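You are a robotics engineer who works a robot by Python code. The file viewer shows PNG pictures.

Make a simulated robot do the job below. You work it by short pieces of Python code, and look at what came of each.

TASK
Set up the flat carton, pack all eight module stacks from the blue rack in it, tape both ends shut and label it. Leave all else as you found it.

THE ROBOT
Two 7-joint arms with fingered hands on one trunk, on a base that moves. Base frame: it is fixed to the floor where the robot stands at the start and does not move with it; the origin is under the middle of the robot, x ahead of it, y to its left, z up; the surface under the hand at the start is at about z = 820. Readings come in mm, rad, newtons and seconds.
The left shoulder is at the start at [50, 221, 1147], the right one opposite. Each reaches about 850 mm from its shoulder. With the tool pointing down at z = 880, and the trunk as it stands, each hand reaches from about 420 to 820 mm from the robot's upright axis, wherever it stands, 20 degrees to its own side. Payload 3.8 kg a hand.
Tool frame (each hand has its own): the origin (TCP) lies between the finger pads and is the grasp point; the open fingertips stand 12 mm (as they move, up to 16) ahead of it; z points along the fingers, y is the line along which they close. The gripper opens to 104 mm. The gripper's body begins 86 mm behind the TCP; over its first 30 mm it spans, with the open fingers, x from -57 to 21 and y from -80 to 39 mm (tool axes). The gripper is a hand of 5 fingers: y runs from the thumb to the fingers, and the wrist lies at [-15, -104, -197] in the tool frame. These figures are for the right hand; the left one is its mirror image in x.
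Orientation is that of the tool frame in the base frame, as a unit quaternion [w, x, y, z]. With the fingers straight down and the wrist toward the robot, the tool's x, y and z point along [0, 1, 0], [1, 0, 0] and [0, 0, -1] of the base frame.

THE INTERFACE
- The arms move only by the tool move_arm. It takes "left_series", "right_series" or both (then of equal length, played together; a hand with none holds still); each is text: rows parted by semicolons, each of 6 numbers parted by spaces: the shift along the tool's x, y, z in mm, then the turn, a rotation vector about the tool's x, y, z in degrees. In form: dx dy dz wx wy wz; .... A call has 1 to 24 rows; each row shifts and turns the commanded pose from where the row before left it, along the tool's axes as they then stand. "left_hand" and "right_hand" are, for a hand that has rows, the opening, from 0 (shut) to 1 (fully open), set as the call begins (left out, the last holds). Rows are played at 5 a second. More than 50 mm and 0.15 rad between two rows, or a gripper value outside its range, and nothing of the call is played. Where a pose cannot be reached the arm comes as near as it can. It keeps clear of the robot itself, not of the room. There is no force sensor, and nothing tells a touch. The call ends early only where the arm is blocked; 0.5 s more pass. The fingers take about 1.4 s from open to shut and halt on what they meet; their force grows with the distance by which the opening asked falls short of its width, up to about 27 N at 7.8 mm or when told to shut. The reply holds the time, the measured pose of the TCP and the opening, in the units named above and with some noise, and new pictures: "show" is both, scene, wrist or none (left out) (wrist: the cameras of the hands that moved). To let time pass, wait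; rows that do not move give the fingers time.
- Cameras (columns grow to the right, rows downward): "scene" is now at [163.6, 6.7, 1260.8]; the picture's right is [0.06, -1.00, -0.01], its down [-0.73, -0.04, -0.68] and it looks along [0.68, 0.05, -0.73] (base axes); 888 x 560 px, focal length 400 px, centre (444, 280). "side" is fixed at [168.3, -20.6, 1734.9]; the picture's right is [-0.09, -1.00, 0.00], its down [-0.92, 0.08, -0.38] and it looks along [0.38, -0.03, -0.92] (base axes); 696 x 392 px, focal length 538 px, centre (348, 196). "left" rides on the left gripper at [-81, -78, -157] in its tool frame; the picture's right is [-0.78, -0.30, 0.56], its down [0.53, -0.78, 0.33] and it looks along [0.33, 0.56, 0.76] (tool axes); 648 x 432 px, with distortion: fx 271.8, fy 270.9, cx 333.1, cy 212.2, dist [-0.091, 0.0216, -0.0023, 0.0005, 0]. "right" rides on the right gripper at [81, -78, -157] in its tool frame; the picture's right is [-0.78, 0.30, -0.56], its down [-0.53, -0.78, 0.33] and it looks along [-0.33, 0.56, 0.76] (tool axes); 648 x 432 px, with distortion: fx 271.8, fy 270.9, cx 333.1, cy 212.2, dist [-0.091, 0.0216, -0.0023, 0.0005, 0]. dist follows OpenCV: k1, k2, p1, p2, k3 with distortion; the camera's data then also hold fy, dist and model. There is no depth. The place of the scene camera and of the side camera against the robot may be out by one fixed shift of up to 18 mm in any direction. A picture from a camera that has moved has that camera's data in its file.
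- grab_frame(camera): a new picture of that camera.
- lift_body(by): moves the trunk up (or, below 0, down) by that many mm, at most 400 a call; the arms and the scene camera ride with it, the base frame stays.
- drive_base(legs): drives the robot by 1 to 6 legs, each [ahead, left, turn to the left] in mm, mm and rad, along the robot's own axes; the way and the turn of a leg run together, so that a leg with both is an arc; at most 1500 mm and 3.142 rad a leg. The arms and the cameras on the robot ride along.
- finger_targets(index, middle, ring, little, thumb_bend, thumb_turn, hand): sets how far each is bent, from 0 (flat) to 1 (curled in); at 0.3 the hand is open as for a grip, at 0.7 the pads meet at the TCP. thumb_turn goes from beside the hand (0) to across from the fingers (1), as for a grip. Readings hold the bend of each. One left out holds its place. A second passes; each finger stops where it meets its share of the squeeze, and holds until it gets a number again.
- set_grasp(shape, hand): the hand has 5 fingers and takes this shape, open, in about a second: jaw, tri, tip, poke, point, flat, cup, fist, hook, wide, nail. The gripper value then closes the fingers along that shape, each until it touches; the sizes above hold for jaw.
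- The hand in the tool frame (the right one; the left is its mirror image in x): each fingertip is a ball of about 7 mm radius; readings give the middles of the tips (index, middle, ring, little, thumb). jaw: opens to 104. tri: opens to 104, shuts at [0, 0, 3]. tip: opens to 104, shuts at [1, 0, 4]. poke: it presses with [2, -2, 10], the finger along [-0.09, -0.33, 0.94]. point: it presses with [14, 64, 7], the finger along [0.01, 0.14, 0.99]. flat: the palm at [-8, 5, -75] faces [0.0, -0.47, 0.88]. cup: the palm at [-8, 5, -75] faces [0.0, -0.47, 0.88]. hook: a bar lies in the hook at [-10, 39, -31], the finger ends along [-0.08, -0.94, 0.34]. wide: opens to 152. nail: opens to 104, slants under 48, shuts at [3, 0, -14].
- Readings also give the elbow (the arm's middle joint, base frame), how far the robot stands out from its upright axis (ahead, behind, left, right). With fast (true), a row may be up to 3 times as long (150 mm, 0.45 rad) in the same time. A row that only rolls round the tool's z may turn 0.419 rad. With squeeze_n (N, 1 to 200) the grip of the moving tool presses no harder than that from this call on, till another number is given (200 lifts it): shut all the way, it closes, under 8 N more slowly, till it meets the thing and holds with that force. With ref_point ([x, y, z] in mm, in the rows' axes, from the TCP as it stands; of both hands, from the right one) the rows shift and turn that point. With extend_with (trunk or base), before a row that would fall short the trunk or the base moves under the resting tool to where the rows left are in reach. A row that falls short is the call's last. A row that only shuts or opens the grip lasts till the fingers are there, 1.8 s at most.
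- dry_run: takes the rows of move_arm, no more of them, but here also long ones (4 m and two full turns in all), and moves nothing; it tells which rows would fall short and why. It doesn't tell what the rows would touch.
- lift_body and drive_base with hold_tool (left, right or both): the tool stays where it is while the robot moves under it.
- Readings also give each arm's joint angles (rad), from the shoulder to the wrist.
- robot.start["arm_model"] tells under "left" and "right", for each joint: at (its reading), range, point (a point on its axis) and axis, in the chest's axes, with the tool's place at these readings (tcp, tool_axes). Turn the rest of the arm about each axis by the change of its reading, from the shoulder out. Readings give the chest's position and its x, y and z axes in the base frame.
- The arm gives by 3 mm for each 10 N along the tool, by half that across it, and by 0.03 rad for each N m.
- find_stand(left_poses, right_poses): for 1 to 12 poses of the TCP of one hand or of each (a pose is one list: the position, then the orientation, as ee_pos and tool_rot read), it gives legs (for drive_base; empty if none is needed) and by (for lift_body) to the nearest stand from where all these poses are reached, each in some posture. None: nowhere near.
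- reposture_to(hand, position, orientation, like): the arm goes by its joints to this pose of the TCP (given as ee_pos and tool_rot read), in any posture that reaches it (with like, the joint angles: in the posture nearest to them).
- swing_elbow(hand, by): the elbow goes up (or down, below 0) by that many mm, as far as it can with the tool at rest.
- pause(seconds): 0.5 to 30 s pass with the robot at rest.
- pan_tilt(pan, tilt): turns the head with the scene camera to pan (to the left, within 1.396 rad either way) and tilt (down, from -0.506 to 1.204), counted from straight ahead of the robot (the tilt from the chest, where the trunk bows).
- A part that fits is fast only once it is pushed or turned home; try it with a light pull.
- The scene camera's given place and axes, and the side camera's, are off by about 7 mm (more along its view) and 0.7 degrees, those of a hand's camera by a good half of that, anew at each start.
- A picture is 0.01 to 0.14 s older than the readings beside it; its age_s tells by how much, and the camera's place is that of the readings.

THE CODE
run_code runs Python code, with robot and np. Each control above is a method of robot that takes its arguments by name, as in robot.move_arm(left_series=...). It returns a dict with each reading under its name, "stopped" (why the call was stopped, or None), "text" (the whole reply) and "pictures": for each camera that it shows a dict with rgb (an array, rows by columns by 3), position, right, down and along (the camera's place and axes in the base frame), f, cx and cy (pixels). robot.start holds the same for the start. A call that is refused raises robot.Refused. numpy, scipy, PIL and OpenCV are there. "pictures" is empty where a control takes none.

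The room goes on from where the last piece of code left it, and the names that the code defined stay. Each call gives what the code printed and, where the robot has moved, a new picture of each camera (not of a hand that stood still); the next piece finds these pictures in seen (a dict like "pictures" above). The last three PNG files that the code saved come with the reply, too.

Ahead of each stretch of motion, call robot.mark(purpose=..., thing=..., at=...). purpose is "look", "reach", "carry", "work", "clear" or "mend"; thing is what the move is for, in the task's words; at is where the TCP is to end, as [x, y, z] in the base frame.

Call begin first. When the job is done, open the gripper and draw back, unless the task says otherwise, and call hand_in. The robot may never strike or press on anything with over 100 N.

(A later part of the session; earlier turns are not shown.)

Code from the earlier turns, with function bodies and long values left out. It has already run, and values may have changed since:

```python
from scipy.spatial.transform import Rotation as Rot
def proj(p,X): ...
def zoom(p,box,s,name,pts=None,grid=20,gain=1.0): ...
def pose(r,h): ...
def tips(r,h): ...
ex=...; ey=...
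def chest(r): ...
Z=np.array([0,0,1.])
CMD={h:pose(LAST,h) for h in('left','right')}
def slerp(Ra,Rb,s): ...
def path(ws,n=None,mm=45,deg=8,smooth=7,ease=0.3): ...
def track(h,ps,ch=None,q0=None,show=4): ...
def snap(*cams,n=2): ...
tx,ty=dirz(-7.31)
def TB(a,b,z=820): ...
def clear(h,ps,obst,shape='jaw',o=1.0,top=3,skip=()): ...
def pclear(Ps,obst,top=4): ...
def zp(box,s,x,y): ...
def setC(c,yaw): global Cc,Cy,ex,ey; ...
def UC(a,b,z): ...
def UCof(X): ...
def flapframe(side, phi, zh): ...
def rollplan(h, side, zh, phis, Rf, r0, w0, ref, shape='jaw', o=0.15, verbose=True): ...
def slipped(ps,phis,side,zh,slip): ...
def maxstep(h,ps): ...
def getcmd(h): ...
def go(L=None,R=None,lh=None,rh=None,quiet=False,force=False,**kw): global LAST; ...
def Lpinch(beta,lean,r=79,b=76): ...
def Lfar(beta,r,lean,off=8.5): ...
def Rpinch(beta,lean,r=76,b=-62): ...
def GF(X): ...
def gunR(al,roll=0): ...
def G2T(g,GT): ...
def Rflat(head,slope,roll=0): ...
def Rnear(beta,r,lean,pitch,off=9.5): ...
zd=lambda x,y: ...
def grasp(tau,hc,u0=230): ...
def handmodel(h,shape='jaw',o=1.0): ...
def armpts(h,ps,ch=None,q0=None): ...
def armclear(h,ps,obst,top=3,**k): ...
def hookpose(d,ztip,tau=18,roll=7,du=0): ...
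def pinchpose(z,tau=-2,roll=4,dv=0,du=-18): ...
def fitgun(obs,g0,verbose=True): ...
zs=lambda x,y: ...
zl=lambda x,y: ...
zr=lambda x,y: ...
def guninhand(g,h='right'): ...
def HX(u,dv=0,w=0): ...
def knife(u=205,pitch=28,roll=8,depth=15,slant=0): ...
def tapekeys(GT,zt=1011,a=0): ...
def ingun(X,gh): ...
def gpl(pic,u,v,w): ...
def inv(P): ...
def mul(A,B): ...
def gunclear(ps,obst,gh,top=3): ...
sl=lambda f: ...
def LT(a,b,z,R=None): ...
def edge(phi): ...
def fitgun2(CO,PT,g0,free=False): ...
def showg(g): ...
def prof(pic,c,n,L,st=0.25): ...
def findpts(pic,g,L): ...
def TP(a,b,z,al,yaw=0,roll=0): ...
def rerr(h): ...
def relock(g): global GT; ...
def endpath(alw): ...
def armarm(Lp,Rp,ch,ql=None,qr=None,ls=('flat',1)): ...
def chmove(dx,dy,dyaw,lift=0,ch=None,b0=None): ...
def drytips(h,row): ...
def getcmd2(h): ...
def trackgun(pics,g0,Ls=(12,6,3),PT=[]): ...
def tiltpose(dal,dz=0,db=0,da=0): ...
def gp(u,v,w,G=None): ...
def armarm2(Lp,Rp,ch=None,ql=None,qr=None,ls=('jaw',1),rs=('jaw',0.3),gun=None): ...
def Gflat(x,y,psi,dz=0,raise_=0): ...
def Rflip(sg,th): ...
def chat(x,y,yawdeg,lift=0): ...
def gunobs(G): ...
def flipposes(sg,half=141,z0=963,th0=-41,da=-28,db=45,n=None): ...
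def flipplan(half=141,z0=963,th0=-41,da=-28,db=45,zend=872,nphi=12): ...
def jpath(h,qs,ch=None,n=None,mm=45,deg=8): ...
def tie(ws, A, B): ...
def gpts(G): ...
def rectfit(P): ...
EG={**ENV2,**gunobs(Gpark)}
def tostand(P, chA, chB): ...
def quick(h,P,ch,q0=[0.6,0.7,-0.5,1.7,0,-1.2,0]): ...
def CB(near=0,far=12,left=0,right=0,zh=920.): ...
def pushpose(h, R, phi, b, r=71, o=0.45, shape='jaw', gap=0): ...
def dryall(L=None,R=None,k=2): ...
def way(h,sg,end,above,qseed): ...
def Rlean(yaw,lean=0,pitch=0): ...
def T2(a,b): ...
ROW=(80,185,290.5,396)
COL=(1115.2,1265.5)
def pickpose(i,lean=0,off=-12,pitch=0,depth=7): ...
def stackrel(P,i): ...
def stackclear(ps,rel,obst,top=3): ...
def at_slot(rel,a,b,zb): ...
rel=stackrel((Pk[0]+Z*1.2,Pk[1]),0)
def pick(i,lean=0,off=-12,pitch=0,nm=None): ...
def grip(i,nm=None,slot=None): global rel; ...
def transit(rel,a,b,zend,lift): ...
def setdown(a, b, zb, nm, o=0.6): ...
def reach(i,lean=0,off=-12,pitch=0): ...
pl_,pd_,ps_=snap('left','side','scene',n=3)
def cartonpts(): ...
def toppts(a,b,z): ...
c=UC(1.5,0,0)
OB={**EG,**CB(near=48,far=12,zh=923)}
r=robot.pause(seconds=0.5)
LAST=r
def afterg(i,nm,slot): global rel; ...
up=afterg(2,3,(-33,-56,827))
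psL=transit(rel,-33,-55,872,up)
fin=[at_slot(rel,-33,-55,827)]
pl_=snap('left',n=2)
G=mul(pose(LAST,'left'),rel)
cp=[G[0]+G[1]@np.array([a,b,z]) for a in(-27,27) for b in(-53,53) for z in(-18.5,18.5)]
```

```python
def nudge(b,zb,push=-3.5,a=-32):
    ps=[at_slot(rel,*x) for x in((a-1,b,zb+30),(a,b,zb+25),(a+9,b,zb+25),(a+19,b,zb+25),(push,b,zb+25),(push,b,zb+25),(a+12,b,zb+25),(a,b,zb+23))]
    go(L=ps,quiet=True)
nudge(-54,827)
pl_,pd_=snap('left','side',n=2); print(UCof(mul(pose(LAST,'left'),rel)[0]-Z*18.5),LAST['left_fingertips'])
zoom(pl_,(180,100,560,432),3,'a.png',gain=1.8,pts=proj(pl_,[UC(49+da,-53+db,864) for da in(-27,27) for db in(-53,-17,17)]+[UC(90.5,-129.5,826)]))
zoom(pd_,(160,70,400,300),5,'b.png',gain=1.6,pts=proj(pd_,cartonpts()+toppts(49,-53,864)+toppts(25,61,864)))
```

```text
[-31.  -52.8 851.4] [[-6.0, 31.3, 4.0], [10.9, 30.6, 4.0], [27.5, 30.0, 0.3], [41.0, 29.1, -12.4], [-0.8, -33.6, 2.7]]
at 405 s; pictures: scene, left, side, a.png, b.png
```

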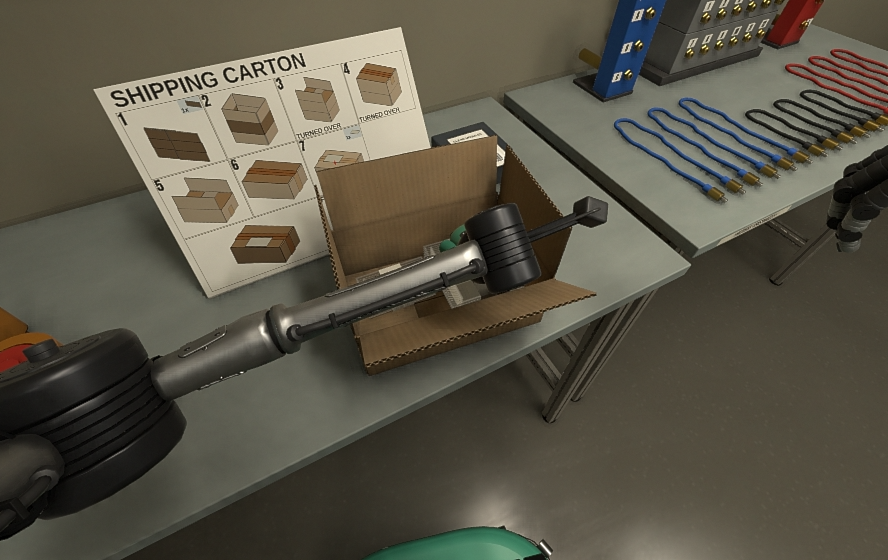

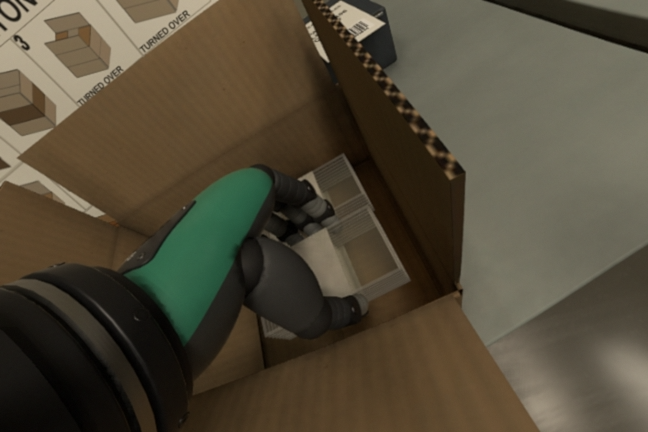

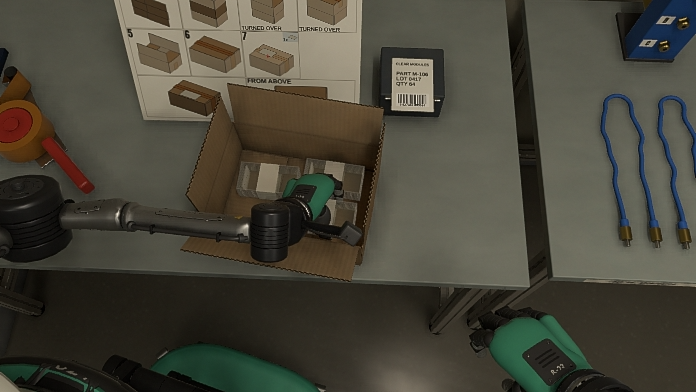

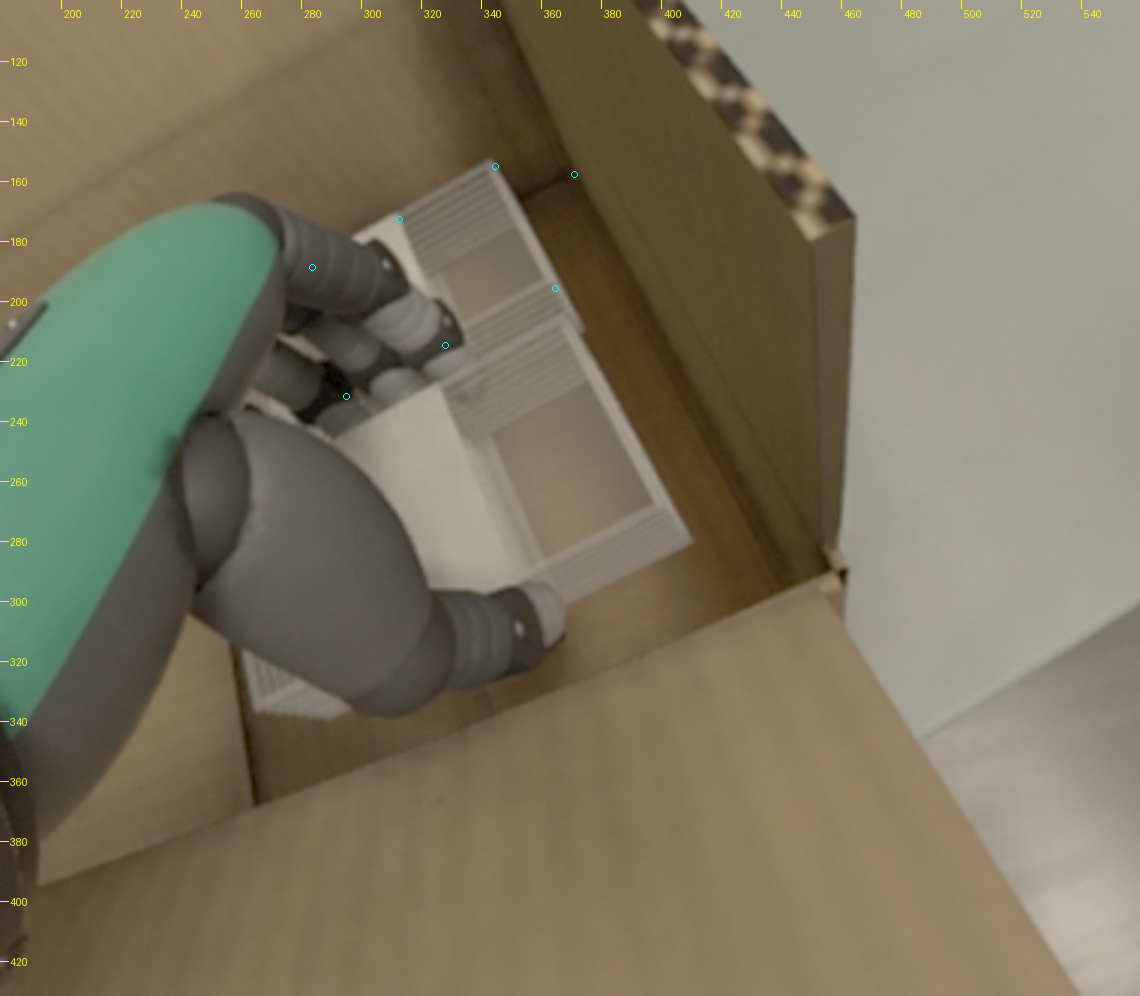

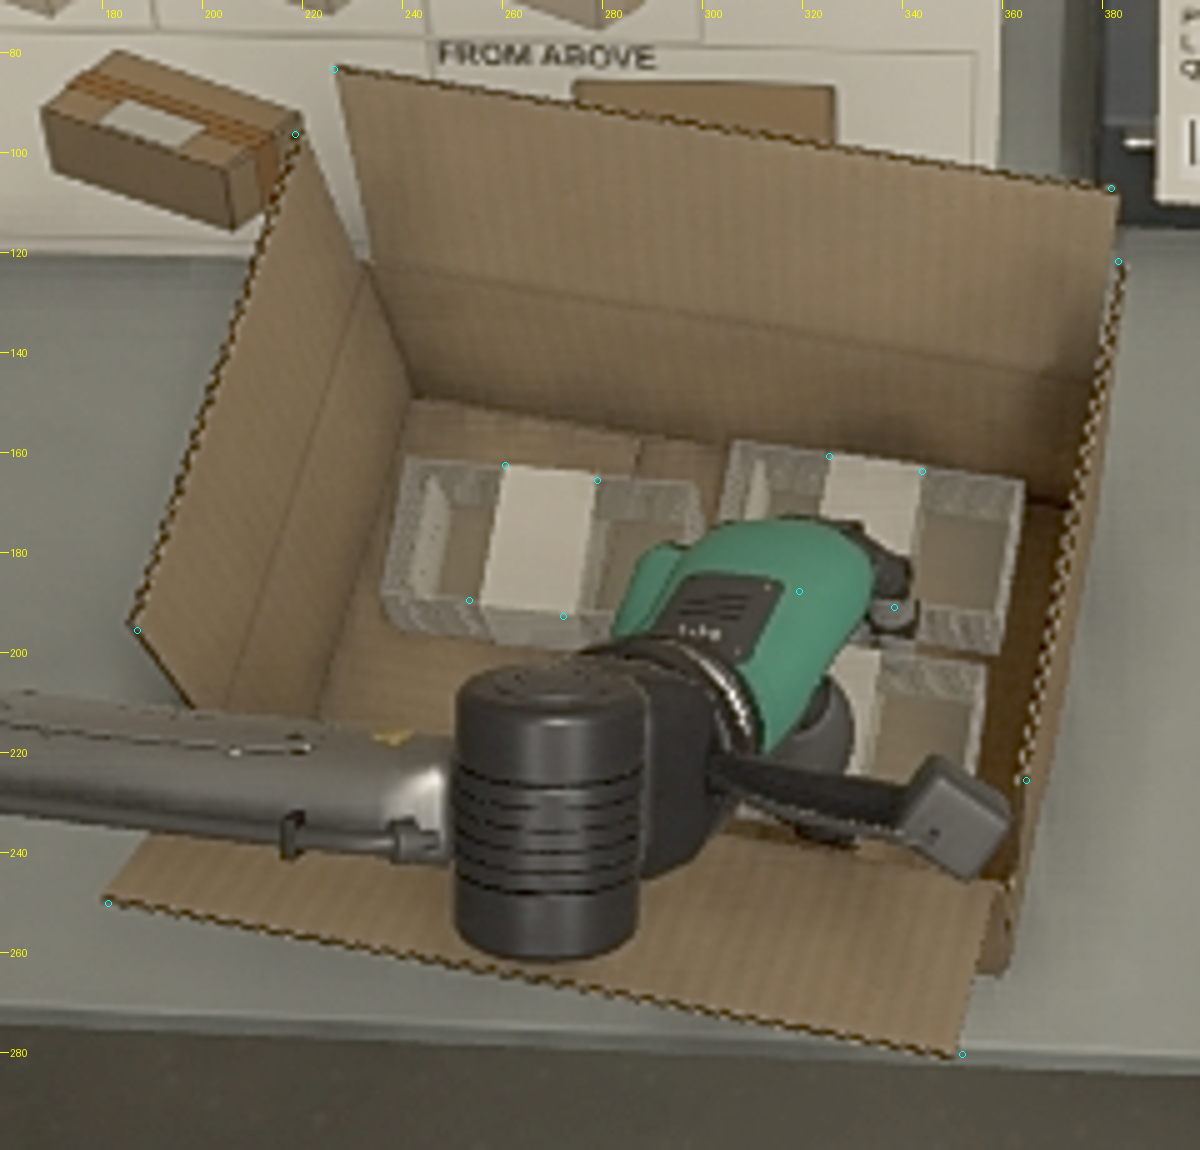

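```python
go(L=[at_slot(rel,-33.5,-55,838),at_slot(rel,-33.5,-55,831)],quiet=True)
setdown(-32.5,-54,827,3,o=0.58)
Pk=pick(3)
pl_,pd_=snap('left','side',n=3); cp=[TB(ROW[1]+a,COL[1]+b,884) for a in(-27,27) for b in(-53,-17,17,53)]
zoom(pl_,(180,130,560,432),2.5,'a.png',gain=1.6,pts=proj(pl_,cp))
zoom(pd_,(160,70,400,300),5,'b.png',gain=1.6,pts=proj(pd_,cartonpts()+toppts(50,-53,864)+toppts(25,61,864)+toppts(-32.5,-54,864)))
```

```text
err before [-0.7  0.9  1.3] stack at [-32.  -55.2 826.6]
63.4 [[-5.3, 37.3, 4.8], [11.1, 38.0, 4.2], [27.8, 38.5, 1.0], [41.9, 40.1, -11.8], [0.0, -38.6, 2.4]]
27 (np.float64(0.012005855505914771), np.float64(0.1791016763281652))
left clear: [((27, 'mid', 6), 'leftF'), ((30, 'thumb', 0), 'nearF'), ((30, 'thumb', 0), 'nearW')]
left arm clear: [((82, 6, 0), 'leftF'), ((101, 6, 0), 'nearF'), ((133, 9, 26), 'rack')]
err [ 1.  -0.9  2. ]
at 415 s; pictures: scene, left, side, a.png, b.png
```

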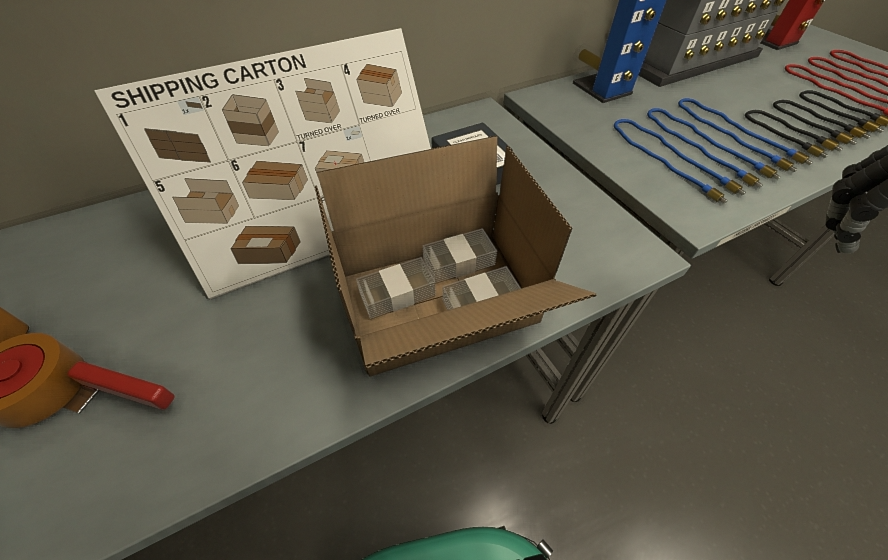

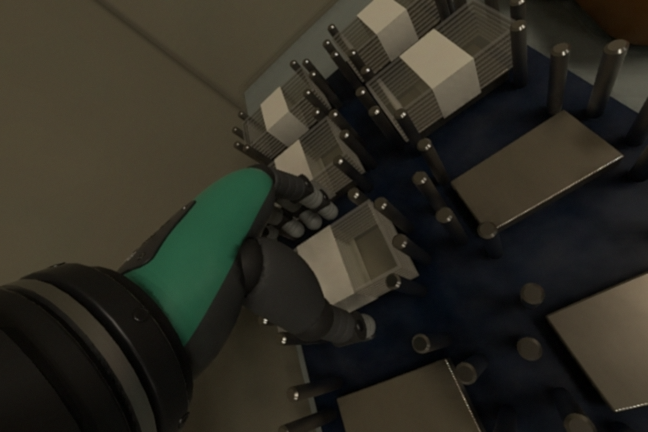

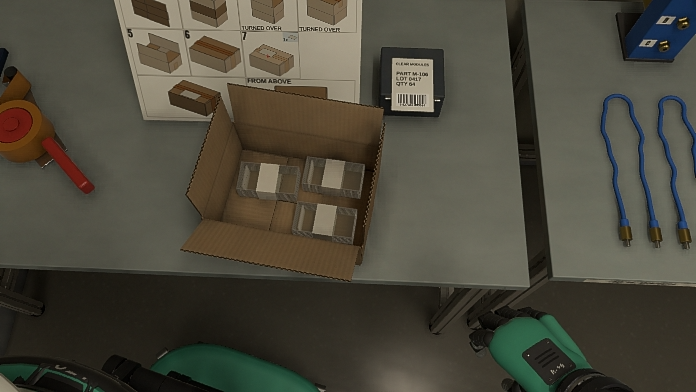

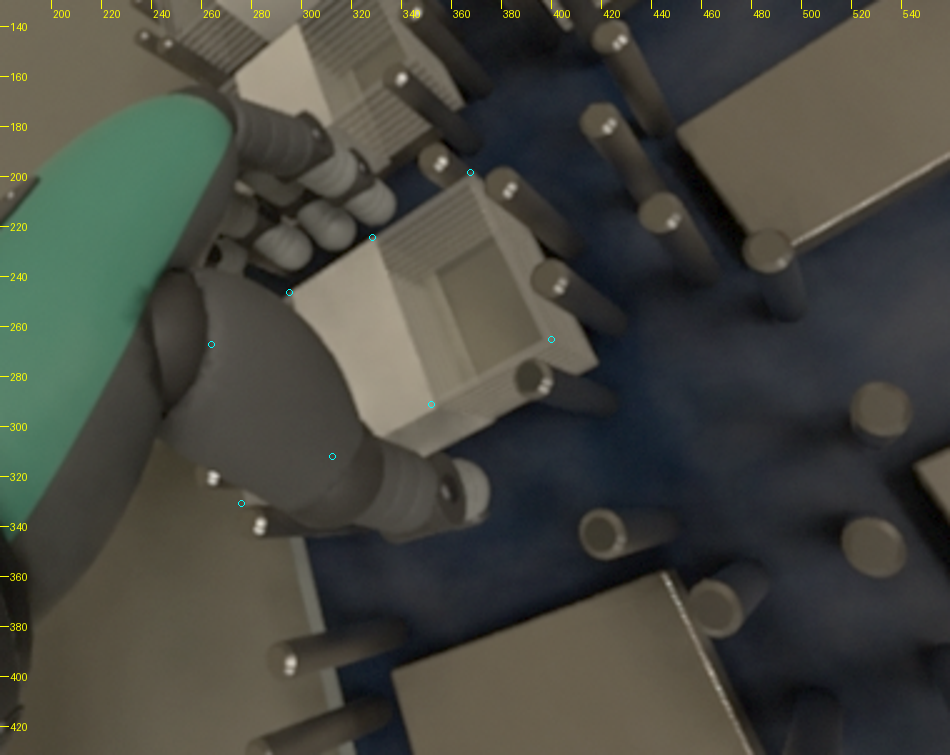

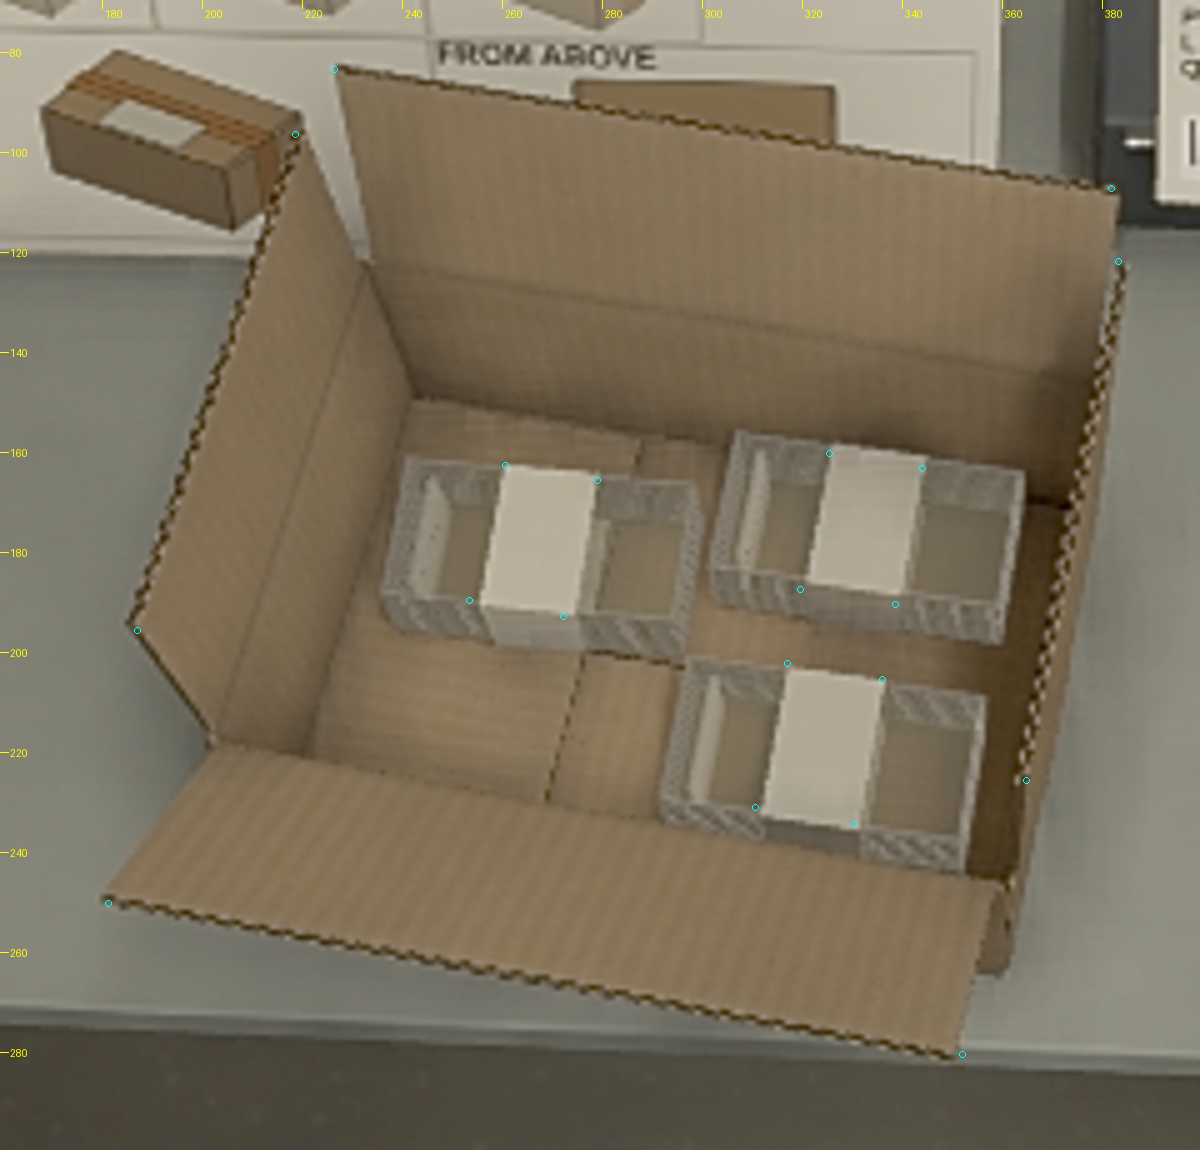

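```python
def grip2(i,nm,slot):
    go(L=[CMD['left']]*2,lh=0.0,quiet=True)
    if LAST['left_width']>48: globals()['LAST']=robot.pause(seconds=0.5)
    print('grip',LAST['left_width'],LAST['left_fingertips']); assert 40<LAST['left_width']<50
    return afterg(i,nm,slot)
up=grip2(3,4,(-33,60,827))
psL=transit(rel,-33.5,61,872,up); fin=[at_slot(rel,-33,60,827)]
print(len(psL),track('left',psL+fin,show=0)[1:]); stackclear(psL[3:],rel,OB); clear('left',psL[3:]+fin,OB,'jaw',0.56,top=4); armclear('left',psL+fin,OB)
dryall(psL+fin)
go(L=psL,quiet=True); print(UCof(mul(pose(LAST,'left'),rel)[0]-Z*18.5),LAST['left_elbow'],LAST['left_fingertips'])
pl_=snap('left',n=2); G=mul(pose(LAST,'left'),rel); cp=[G[0]+G[1]@np.array([a,b,z]) for a in(-27,27) for b in(-53,53) for z in(-18.5,18.5)]
zoom(pl_,(180,100,560,432),3,'a.png',gain=1.8,pts=proj(pl_,cp))
```

```text
grip 48.0 [[-5.9, 30.0, 3.8], [10.5, 29.8, 3.8], [28.6, 30.7, -0.3], [42.7, 26.6, -12.3], [-0.5, -34.9, 3.0]]
rel [13.  -2.4 12.3]
29 (np.float64(0.010241458091123376), np.float64(0.14706373094418046))
stack clear: [((15, 25), 'leftW'), ((16, 24), 'leftF'), ((30, 25), 'nearW')]
left clear: [((5, 'thumb', 26), 'nearW'), ((7, 'thumb', 25), 'nearF'), ((23, 'lit', 24), 'leftF'), ((25, 'lit', 26), 'leftW')]
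left arm clear: [((23, 9, 29), 'nearF'), ((35, 8, 29), 'leftF'), ((87, 9, 29), 'nearW')]
every row is in reach
[-32.5  61.1 874.4] [500.8, 467.8, 1092.5] [[-5.9, 30.0, 3.8], [10.5, 29.8, 3.8], [27.9, 25.9, 1.5], [42.9, 23.6, -11.8], [0.1, -34.8, 3.1]]
at 424 s; pictures: scene, left, side, a.png
```

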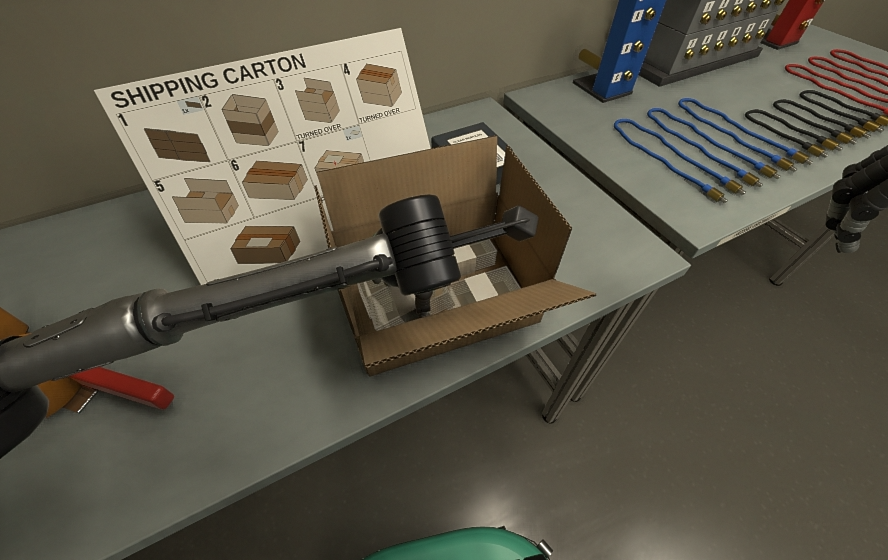

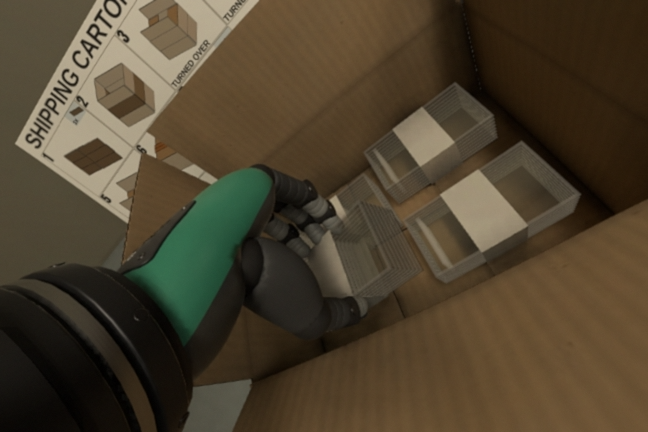

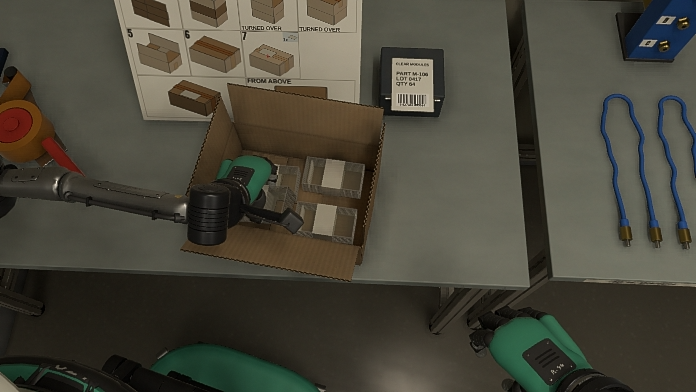

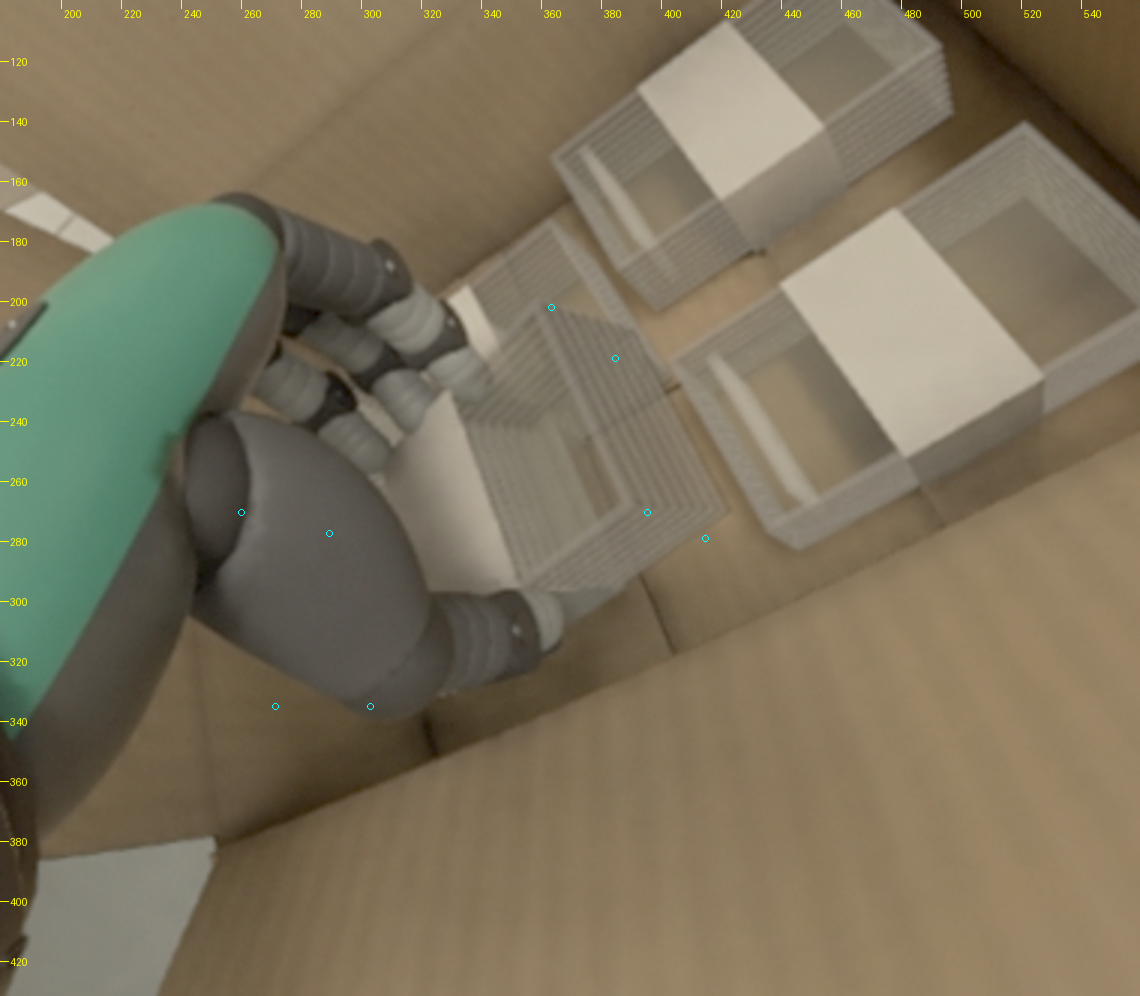

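```python
from scipy.optimize import least_squares
def fitstack(obs,G0_):
    def mk(x): return (G0_[0]+x[:3],Rot.from_rotvec(x[3:]).as_matrix()@G0_[1])
    def f(x):
        G=mk(x); return np.concatenate([proj(p,G[0]+G[1]@np.array(m,float))[0]-np.array(uv) for p,m,uv in obs]+[x[:3]*0.05])
    s=least_squares(f,np.zeros(6),x_scale=[1,1,1,.01,.01,.01]); G=mk(s.x)
    print('rms',np.sqrt(np.mean(s.fun**2)).round(2),'centre',UCof(G[0]),'rot(a,b,z)',np.degrees(np.array([ex,ey,Z])@Rot.from_matrix(G[1]@np.column_stack([ex,ey,Z]).T).as_rotvec()).round(1)); return G
bc=(180,100,560,432)
obs=[(pl_,m,zp(bc,3,*uv)) for m,uv in(((27,-53,18.5),(540,303)),((-27,-53,18.5),(632,503)),((27,-53,-18.5),(635,331)),((-27,-53,-18.5),(730,510)),((27,-17,18.5),(447,391)),((-27,-17,18.5),(520,588)))]
G=fitstack(obs,mul(pose(LAST,'left'),rel))
print([UCof(G[0]+G[1]@np.array([a,b,z])) for a in(27,) for b in(-53,53) for z in(-18.5,18.5)]); print([UCof(t) for t in tips(LAST,'left')])
ps_=snap('scene',n=2); cp=[G[0]+G[1]@np.array([a,b,z]) for a in(-27,27) for b in(-53,53) for z in(-18.5,18.5)]
zoom(ps_,(330,220,540,360),6,'b.png',gain=1.5,pts=proj(ps_,cp))
```

```text
rms 0.4 centre [-31.2  55.4 881.1] rot(a,b,z) [-16.3  -0.1   0.5]
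[array([ -3.7,  -0.4, 878.2]), array([ -3.8,  10. , 913.7]), array([ -4.6, 101.3, 848.5]), array([ -4.7, 111.7, 884. ])]
[array([ -0.3,  42.2, 901.7]), array([ -0.4,  58.6, 901.6]), array([ -4.3,  76. , 903.8]), array([ -6.6,  91. , 917.1]), array([-65.1,  48.4, 902. ])]
at 424 s; pictures: b.png
```

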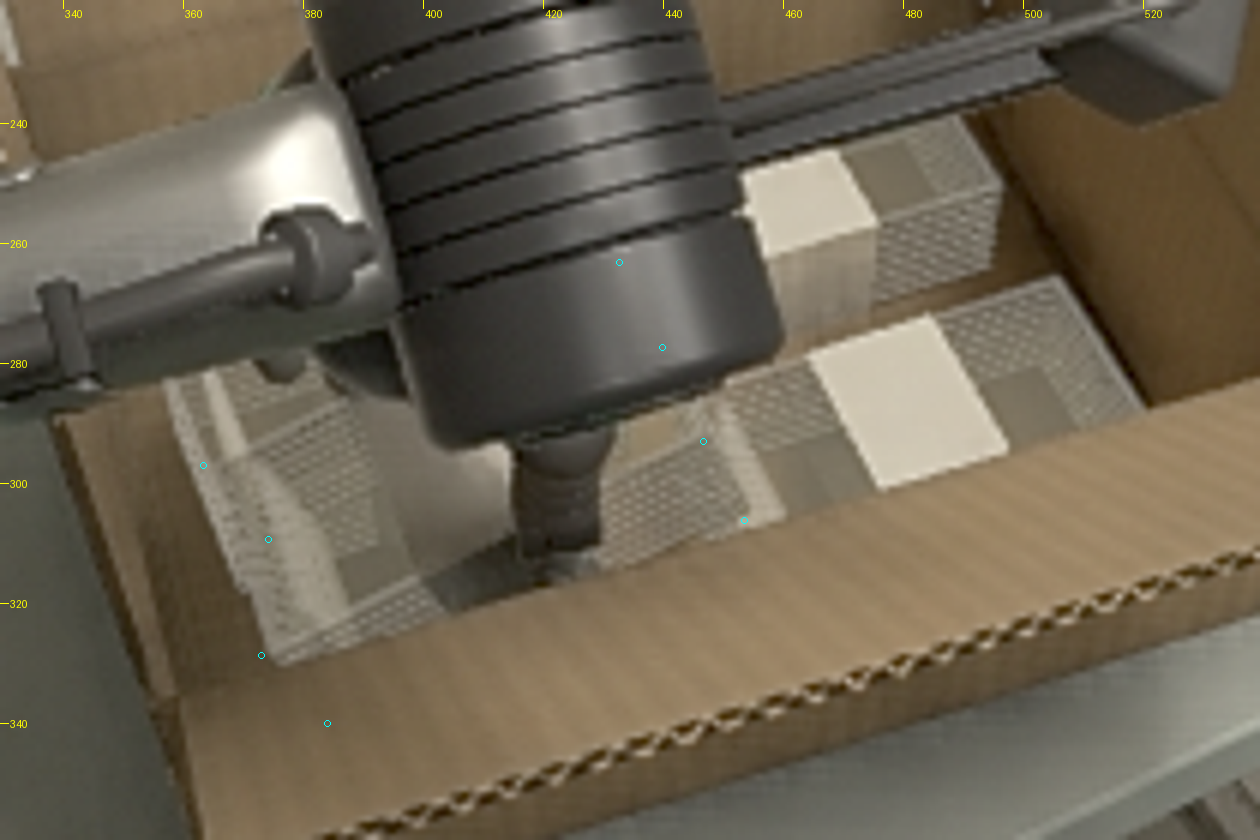

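```python
P=pose(LAST,'left'); rel=mul(inv(P),G); e=P[0]-CMD['left'][0]
def slotcmd(a,b,zb): Q=at_slot(rel,a,b,zb); return (Q[0]-e,Q[1])
ps=path([CMD['left'],slotcmd(-33,61,841)],n=4,ease=0.1)
for Q in ps:
    Gq=mul((Q[0]+e,Q[1]),rel); print([UCof(Gq[0]+Gq[1]@np.array([27,b,-18.5])) for b in(-53,53)])
ps2=[slotcmd(a,61,841) for a in(-27,-19,-11,-4.5,-4.5,-18,-32)]
clear('left',ps+ps2+[slotcmd(-33,61,827)],OB,'jaw',0.56,top=4); armclear('left',ps+ps2+[slotcmd(-33,61,827)],OB); dryall(ps+ps2+[slotcmd(-33,61,827)],k=1)
robot.mark(purpose='mend',thing='module stack 4, tipped in the grip',at=[float(x) for x in ps[-1][0]])
go(L=ps,quiet=True); print(LAST['left_width'],LAST['left_fingertips'])
pl_=snap('left',n=2); G2=mul(pose(LAST,'left'),rel); cp=[G2[0]+G2[1]@np.array([a,b,z]) for a in(-27,27) for b in(-53,53) for z in(-18.5,18.5)]
zoom(pl_,(180,100,560,432),3,'a.png',gain=1.8,pts=proj(pl_,cp))
```

```text
[array([ -4.3,   1.3, 868.9]), array([ -5.3, 104.9, 846.2])]
[array([ -4.9,   3.4, 859.2]), array([ -5.6, 108.3, 844.2])]
[array([ -5.5,   5.7, 849.7]), array([ -5.8, 111.4, 842.4])]
[array([ -6.,   8., 841.]), array([ -6., 114., 841.])]
left clear: [((3, 'thumb', 3), 'nearF'), ((3, 'thumb', 11), 'nearW'), ((25, 'cam', 7), 'rightF'), ((29, 'lit', 0), 'leftF')]
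left arm clear: [((25, 9, 11), 'nearF'), ((44, 7, 7), 'leftF'), ((90, 9, 11), 'nearW')]
every row is in reach
40.6 [[-5.9, 30.0, 3.8], [10.5, 29.8, 3.8], [27.9, 25.9, 1.5], [42.9, 23.6, -11.8], [0.1, -34.8, 3.1]]
at 425 s; pictures: scene, left, side, a.png
```

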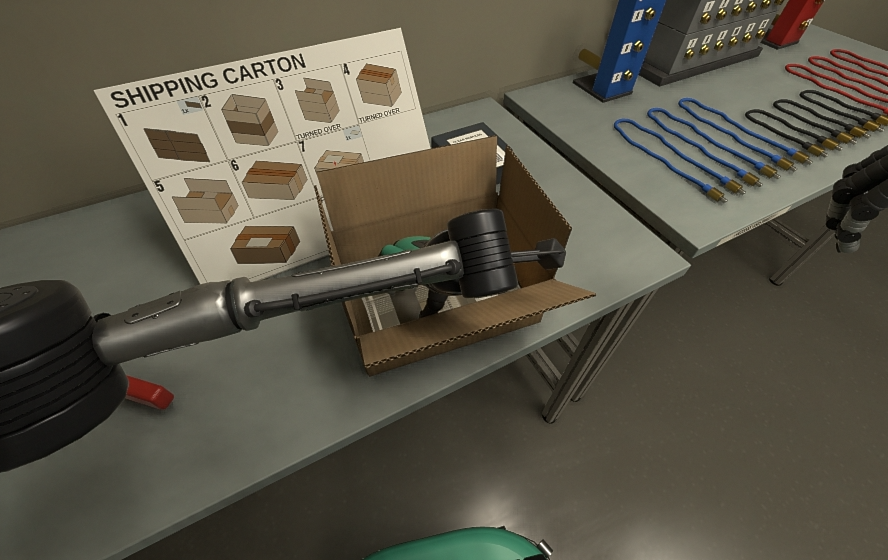

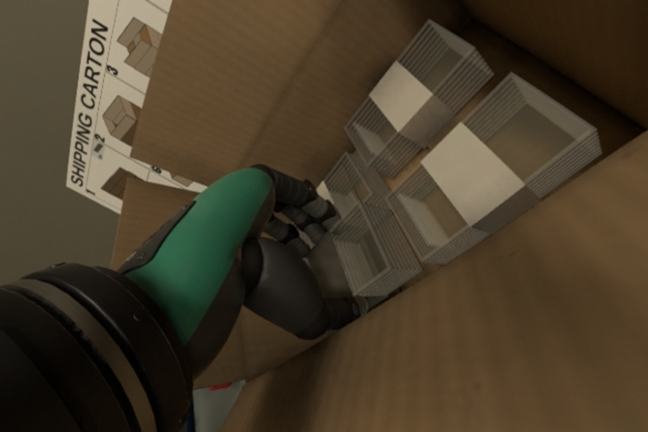

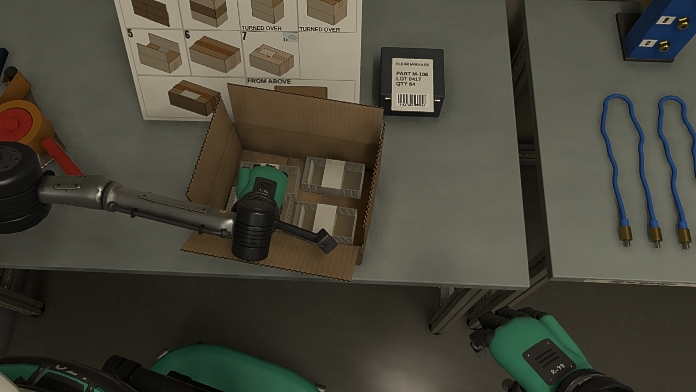

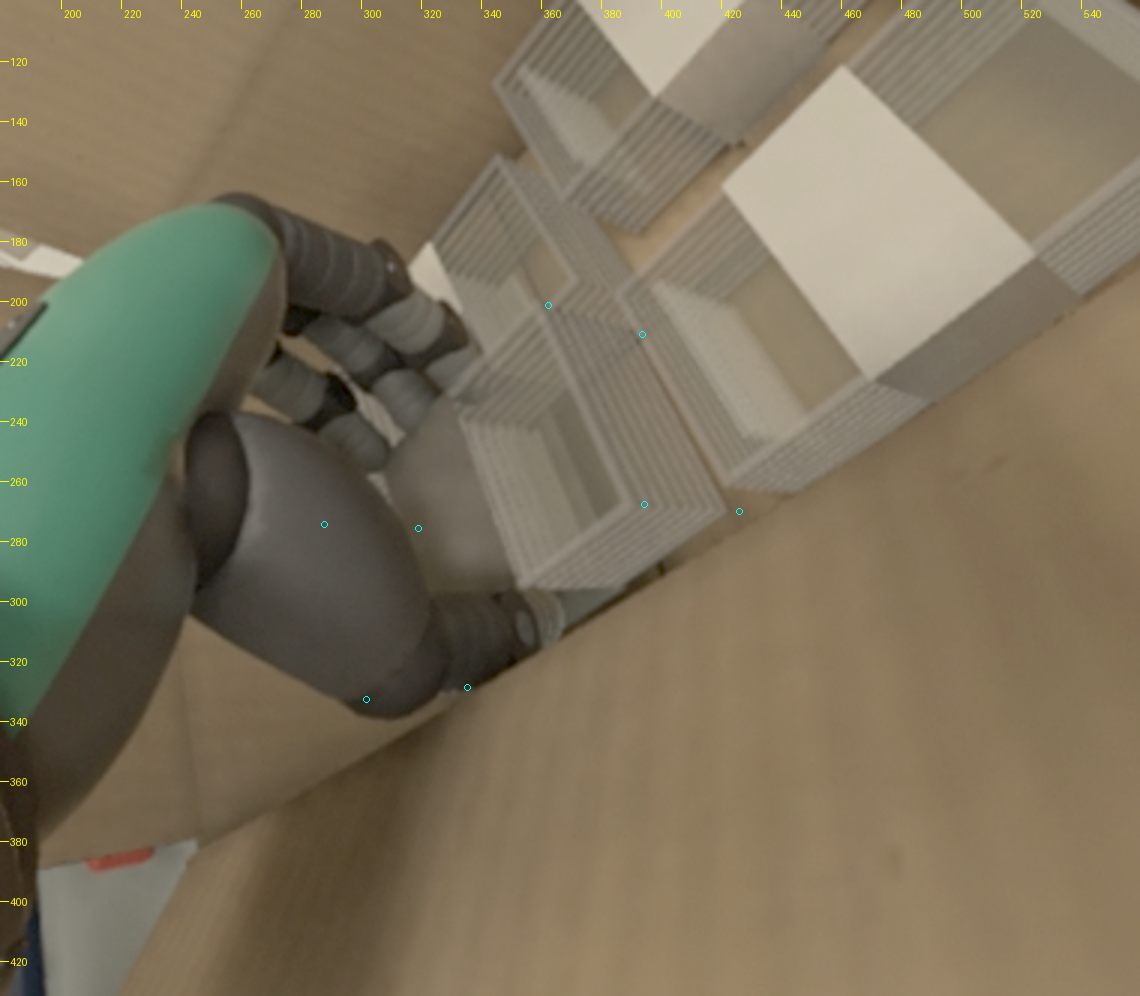

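```python
robot.mark(purpose='carry',thing='module stack 4 into the carton',at=[float(x) for x in slotcmd(-32,61,827)[0]])
go(L=ps2,quiet=True); print(LAST['left_width'],LAST['left_fingertips'],UCof(mul(pose(LAST,'left'),rel)[0]-Z*18.5))
pl_,pd_=snap('left','side',n=2); G2=mul(pose(LAST,'left'),rel); cp=[G2[0]+G2[1]@np.array([a,b,z]) for a in(-27,27) for b in(-53,53) for z in(-18.5,18.5)]
zoom(pl_,(180,100,560,432),3,'a.png',gain=1.8,pts=proj(pl_,cp+[UC(49+da,8,864) for da in(-27,27)]))
```

```text
40.9 [[-5.9, 30.0, 3.8], [10.5, 29.8, 3.8], [27.6, 25.2, -0.3], [42.9, 23.6, -11.8], [0.1, -34.8, 3.1]] [-32.7  62.  839.9]
at 427 s; pictures: scene, side, a.png
```

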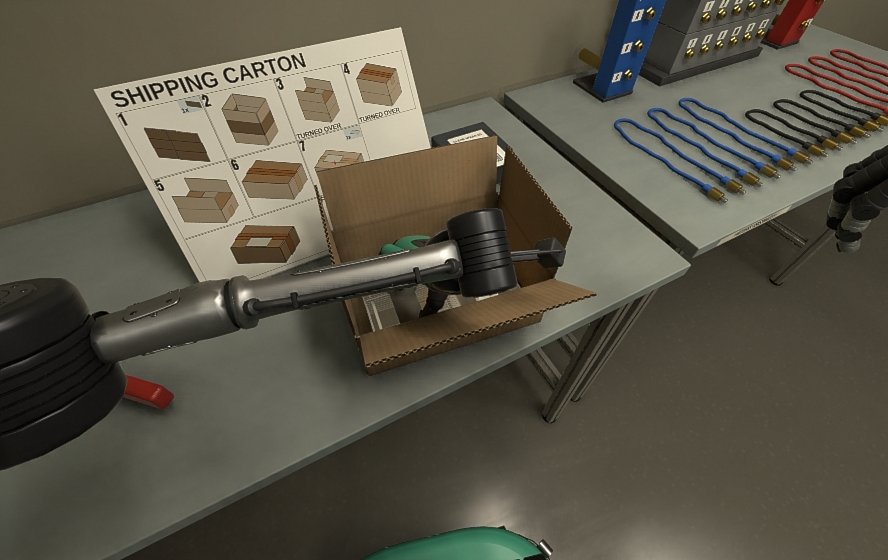

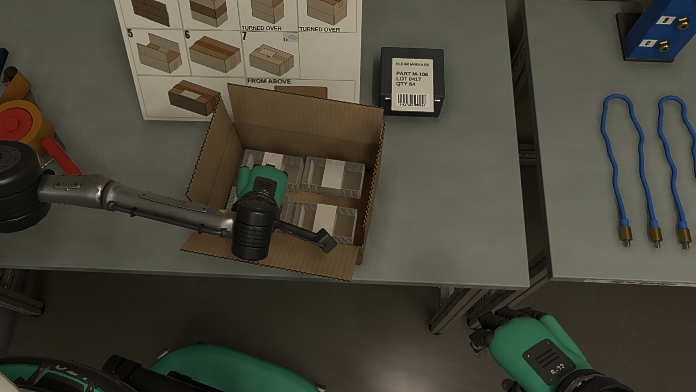

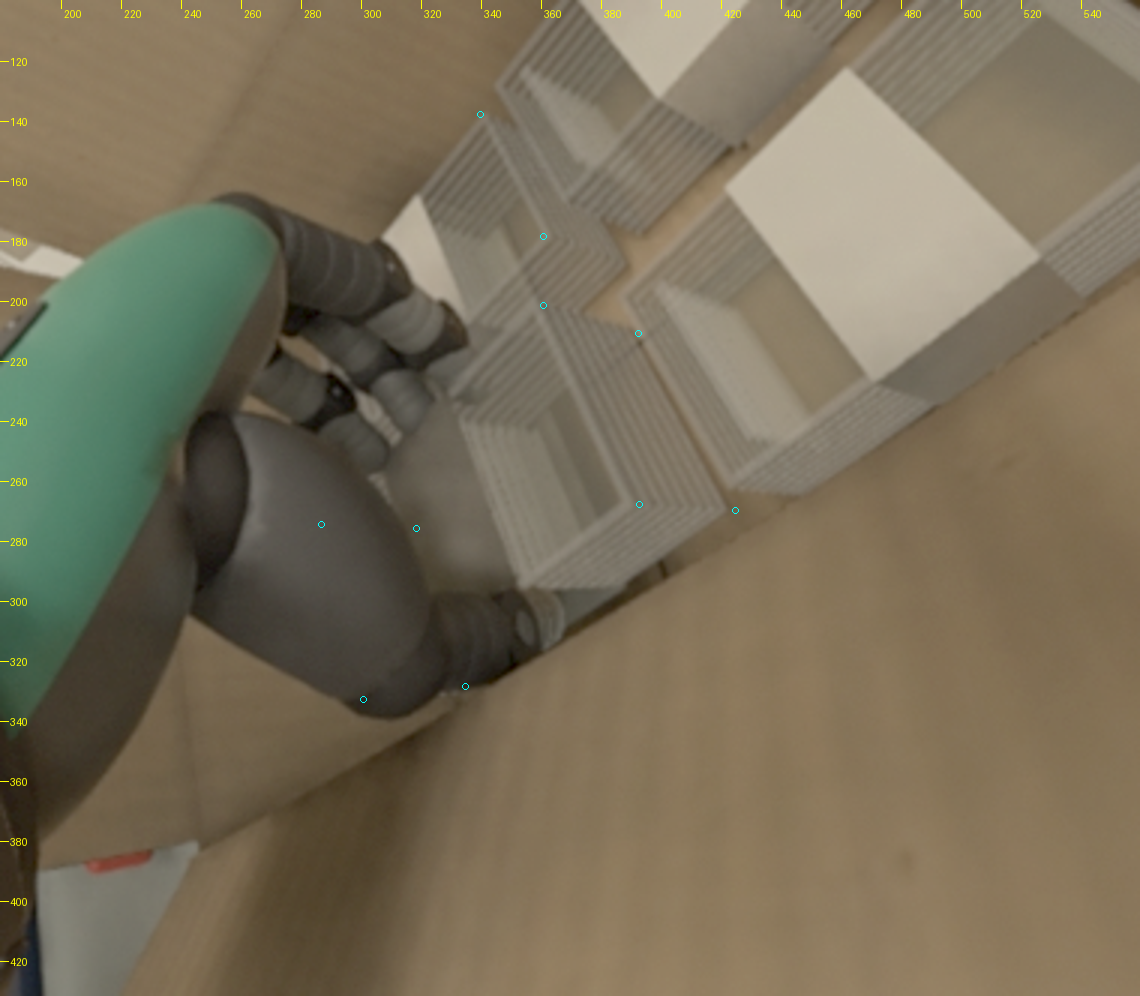

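```python
go(L=[slotcmd(-32,61,833)],quiet=True)
setdown(-32,62,826.5,4,o=0.58)
ch0=chest(LAST)
def relfor(i,lean,off,pitch,depth): return stackrel(pickpose(i,lean,off,pitch,depth),i)
JOB={'FR':(15,-15,12,13,38,-53),'FL':(9,-13,12,14,38,61),'NR':(10,-13,0,10,-33,-55),'NL':(9,-13,0,10,-33,61)}
def ev(ch,i,k):
    le,of,pi,de,a,b=JOB[k]; Pk=pickpose(i,le,of,pi,de); r_=stackrel(Pk,i)
    m1=quick('left',Pk,ch,[0.8,0.7,-0.8,1.3,0.5,-1.2,1.5])[0]; m2=min(quick('left',at_slot(r_,a,b,z),ch,[1.0,0.1,-1.3,1.3,0.2,-1.2,0.8])[0] for z in(864,960)); return round(m1,2),round(m2,2)
for nm,ch in [('here',ch0)]+[((tb,hd,lf),chat(*TB(-300,tb)[:2],hd,lf)) for tb in(680,720) for hd in(-28,-36) for lf in(0,-70)]:
    print(nm,[(i,k,*map(float,ev(ch,i,k))) for i,k in((6,'FR'),(7,'FL'),(4,'NR'),(5,'NL'),(4,'FR'),(5,'FL'),(6,'NR'),(7,'NL'))])
```

```text
err before [-0.   0.4  2.6] stack at [-31.7  60.9 825.1]
60.9 [[-6.0, 37.3, 3.9], [11.6, 38.9, 3.7], [28.4, 38.1, 0.2], [43.1, 39.4, -11.6], [0.3, -39.5, 2.9]]
here [(6, 'FR', 0.4, 0.46), (7, 'FL', -3.75, 0.46), (4, 'NR', 0.77, 0.37), (5, 'NL', -0.23, 0.33), (4, 'FR', 1.0, 0.46), (5, 'FL', -0.99, 0.46), (6, 'NR', -0.06, 0.37), (7, 'NL', -2.8, 0.33)]
(680, -28, 0) [(6, 'FR', 0.91, 0.35), (7, 'FL', -8.43, 0.43), (4, 'NR', 0.72, 0.31), (5, 'NL', 0.32, 0.29), (4, 'FR', 0.84, 0.35), (5, 'FL', 0.86, 0.43), (6, 'NR', 0.83, 0.31), (7, 'NL', -6.82, 0.29)]
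(680, -28, -70) [(6, 'FR', 0.74, 0.38), (7, 'FL', -0.16, 0.34), (4, 'NR', 0.75, 0.32), (5, 'NL', 0.37, 0.21), (4, 'FR', 0.62, 0.38), (5, 'FL', 0.68, 0.34), (6, 'NR', 0.97, 0.32), (7, 'NL', -7.41, 0.21)]
(680, -36, 0) [(6, 'FR', 0.32, 0.5), (7, 'FL', -0.8, 0.35), (4, 'NR', 0.6, 0.31), (5, 'NL', 0.79, 0.22), (4, 'FR', 0.57, 0.5), (5, 'FL', 0.77, 0.35), (6, 'NR', 0.73, 0.31), (7, 'NL', -8.0, 0.22)]
(680, -36, -70) [(6, 'FR', 0.64, 0.41), (7, 'FL', 0.11, 0.25), (4, 'NR', 0.37, 0.22), (5, 'NL', 0.65, 0.13), (4, 'FR', 0.53, 0.41), (5, 'FL', 0.67, 0.25), (6, 'NR', 0.72, 0.22), (7, 'NL', -0.37, 0.13)]
(720, -28, 0) [(6, 'FR', 0.9, 0.18), (7, 'FL', 0.21, 0.46), (4, 'NR', 0.85, 0.15), (5, 'NL', 0.17, 0.33), (4, 'FR', 0.86, 0.18), (5, 'FL', 0.86, 0.46), (6, 'NR', 0.99, 0.15), (7, 'NL', -5.59, 0.33)]
(720, -28, -70) [(6, 'FR', 0.98, 0.22), (7, 'FL', 0.61, 0.37), (4, 'NR', 0.73, 0.17), (5, 'NL', 0.49, 0.25), (4, 'FR', 0.65, 0.22), (5, 'FL', 0.62, 0.37), (6, 'NR', 1.11, 0.17), (7, 'NL', -0.08, 0.25)]
(720, -36, 0) [(6, 'FR', 0.61, 0.37), (7, 'FL', 0.43, 0.37), (4, 'NR', 0.6, 0.33), (5, 'NL', 0.74, 0.24), (4, 'FR', 0.52, 0.37), (5, 'FL', 0.7, 0.37), (6, 'NR', 0.89, 0.33), (7, 'NL', -0.15, 0.24)]
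(720, -36, -70) [(6, 'FR', 0.62, 0.41), (7, 'FL', 0.72, 0.28), (4, 'NR', 0.34, 0.3), (5, 'NL', 0.56, 0.15), (4, 'FR', 0.53, 0.41), (5, 'FL', 0.6, 0.28), (6, 'NR', 0.89, 0.3), (7, 'NL', 0.34, 0.15)]
at 431 s; pictures: scene, left, side
```

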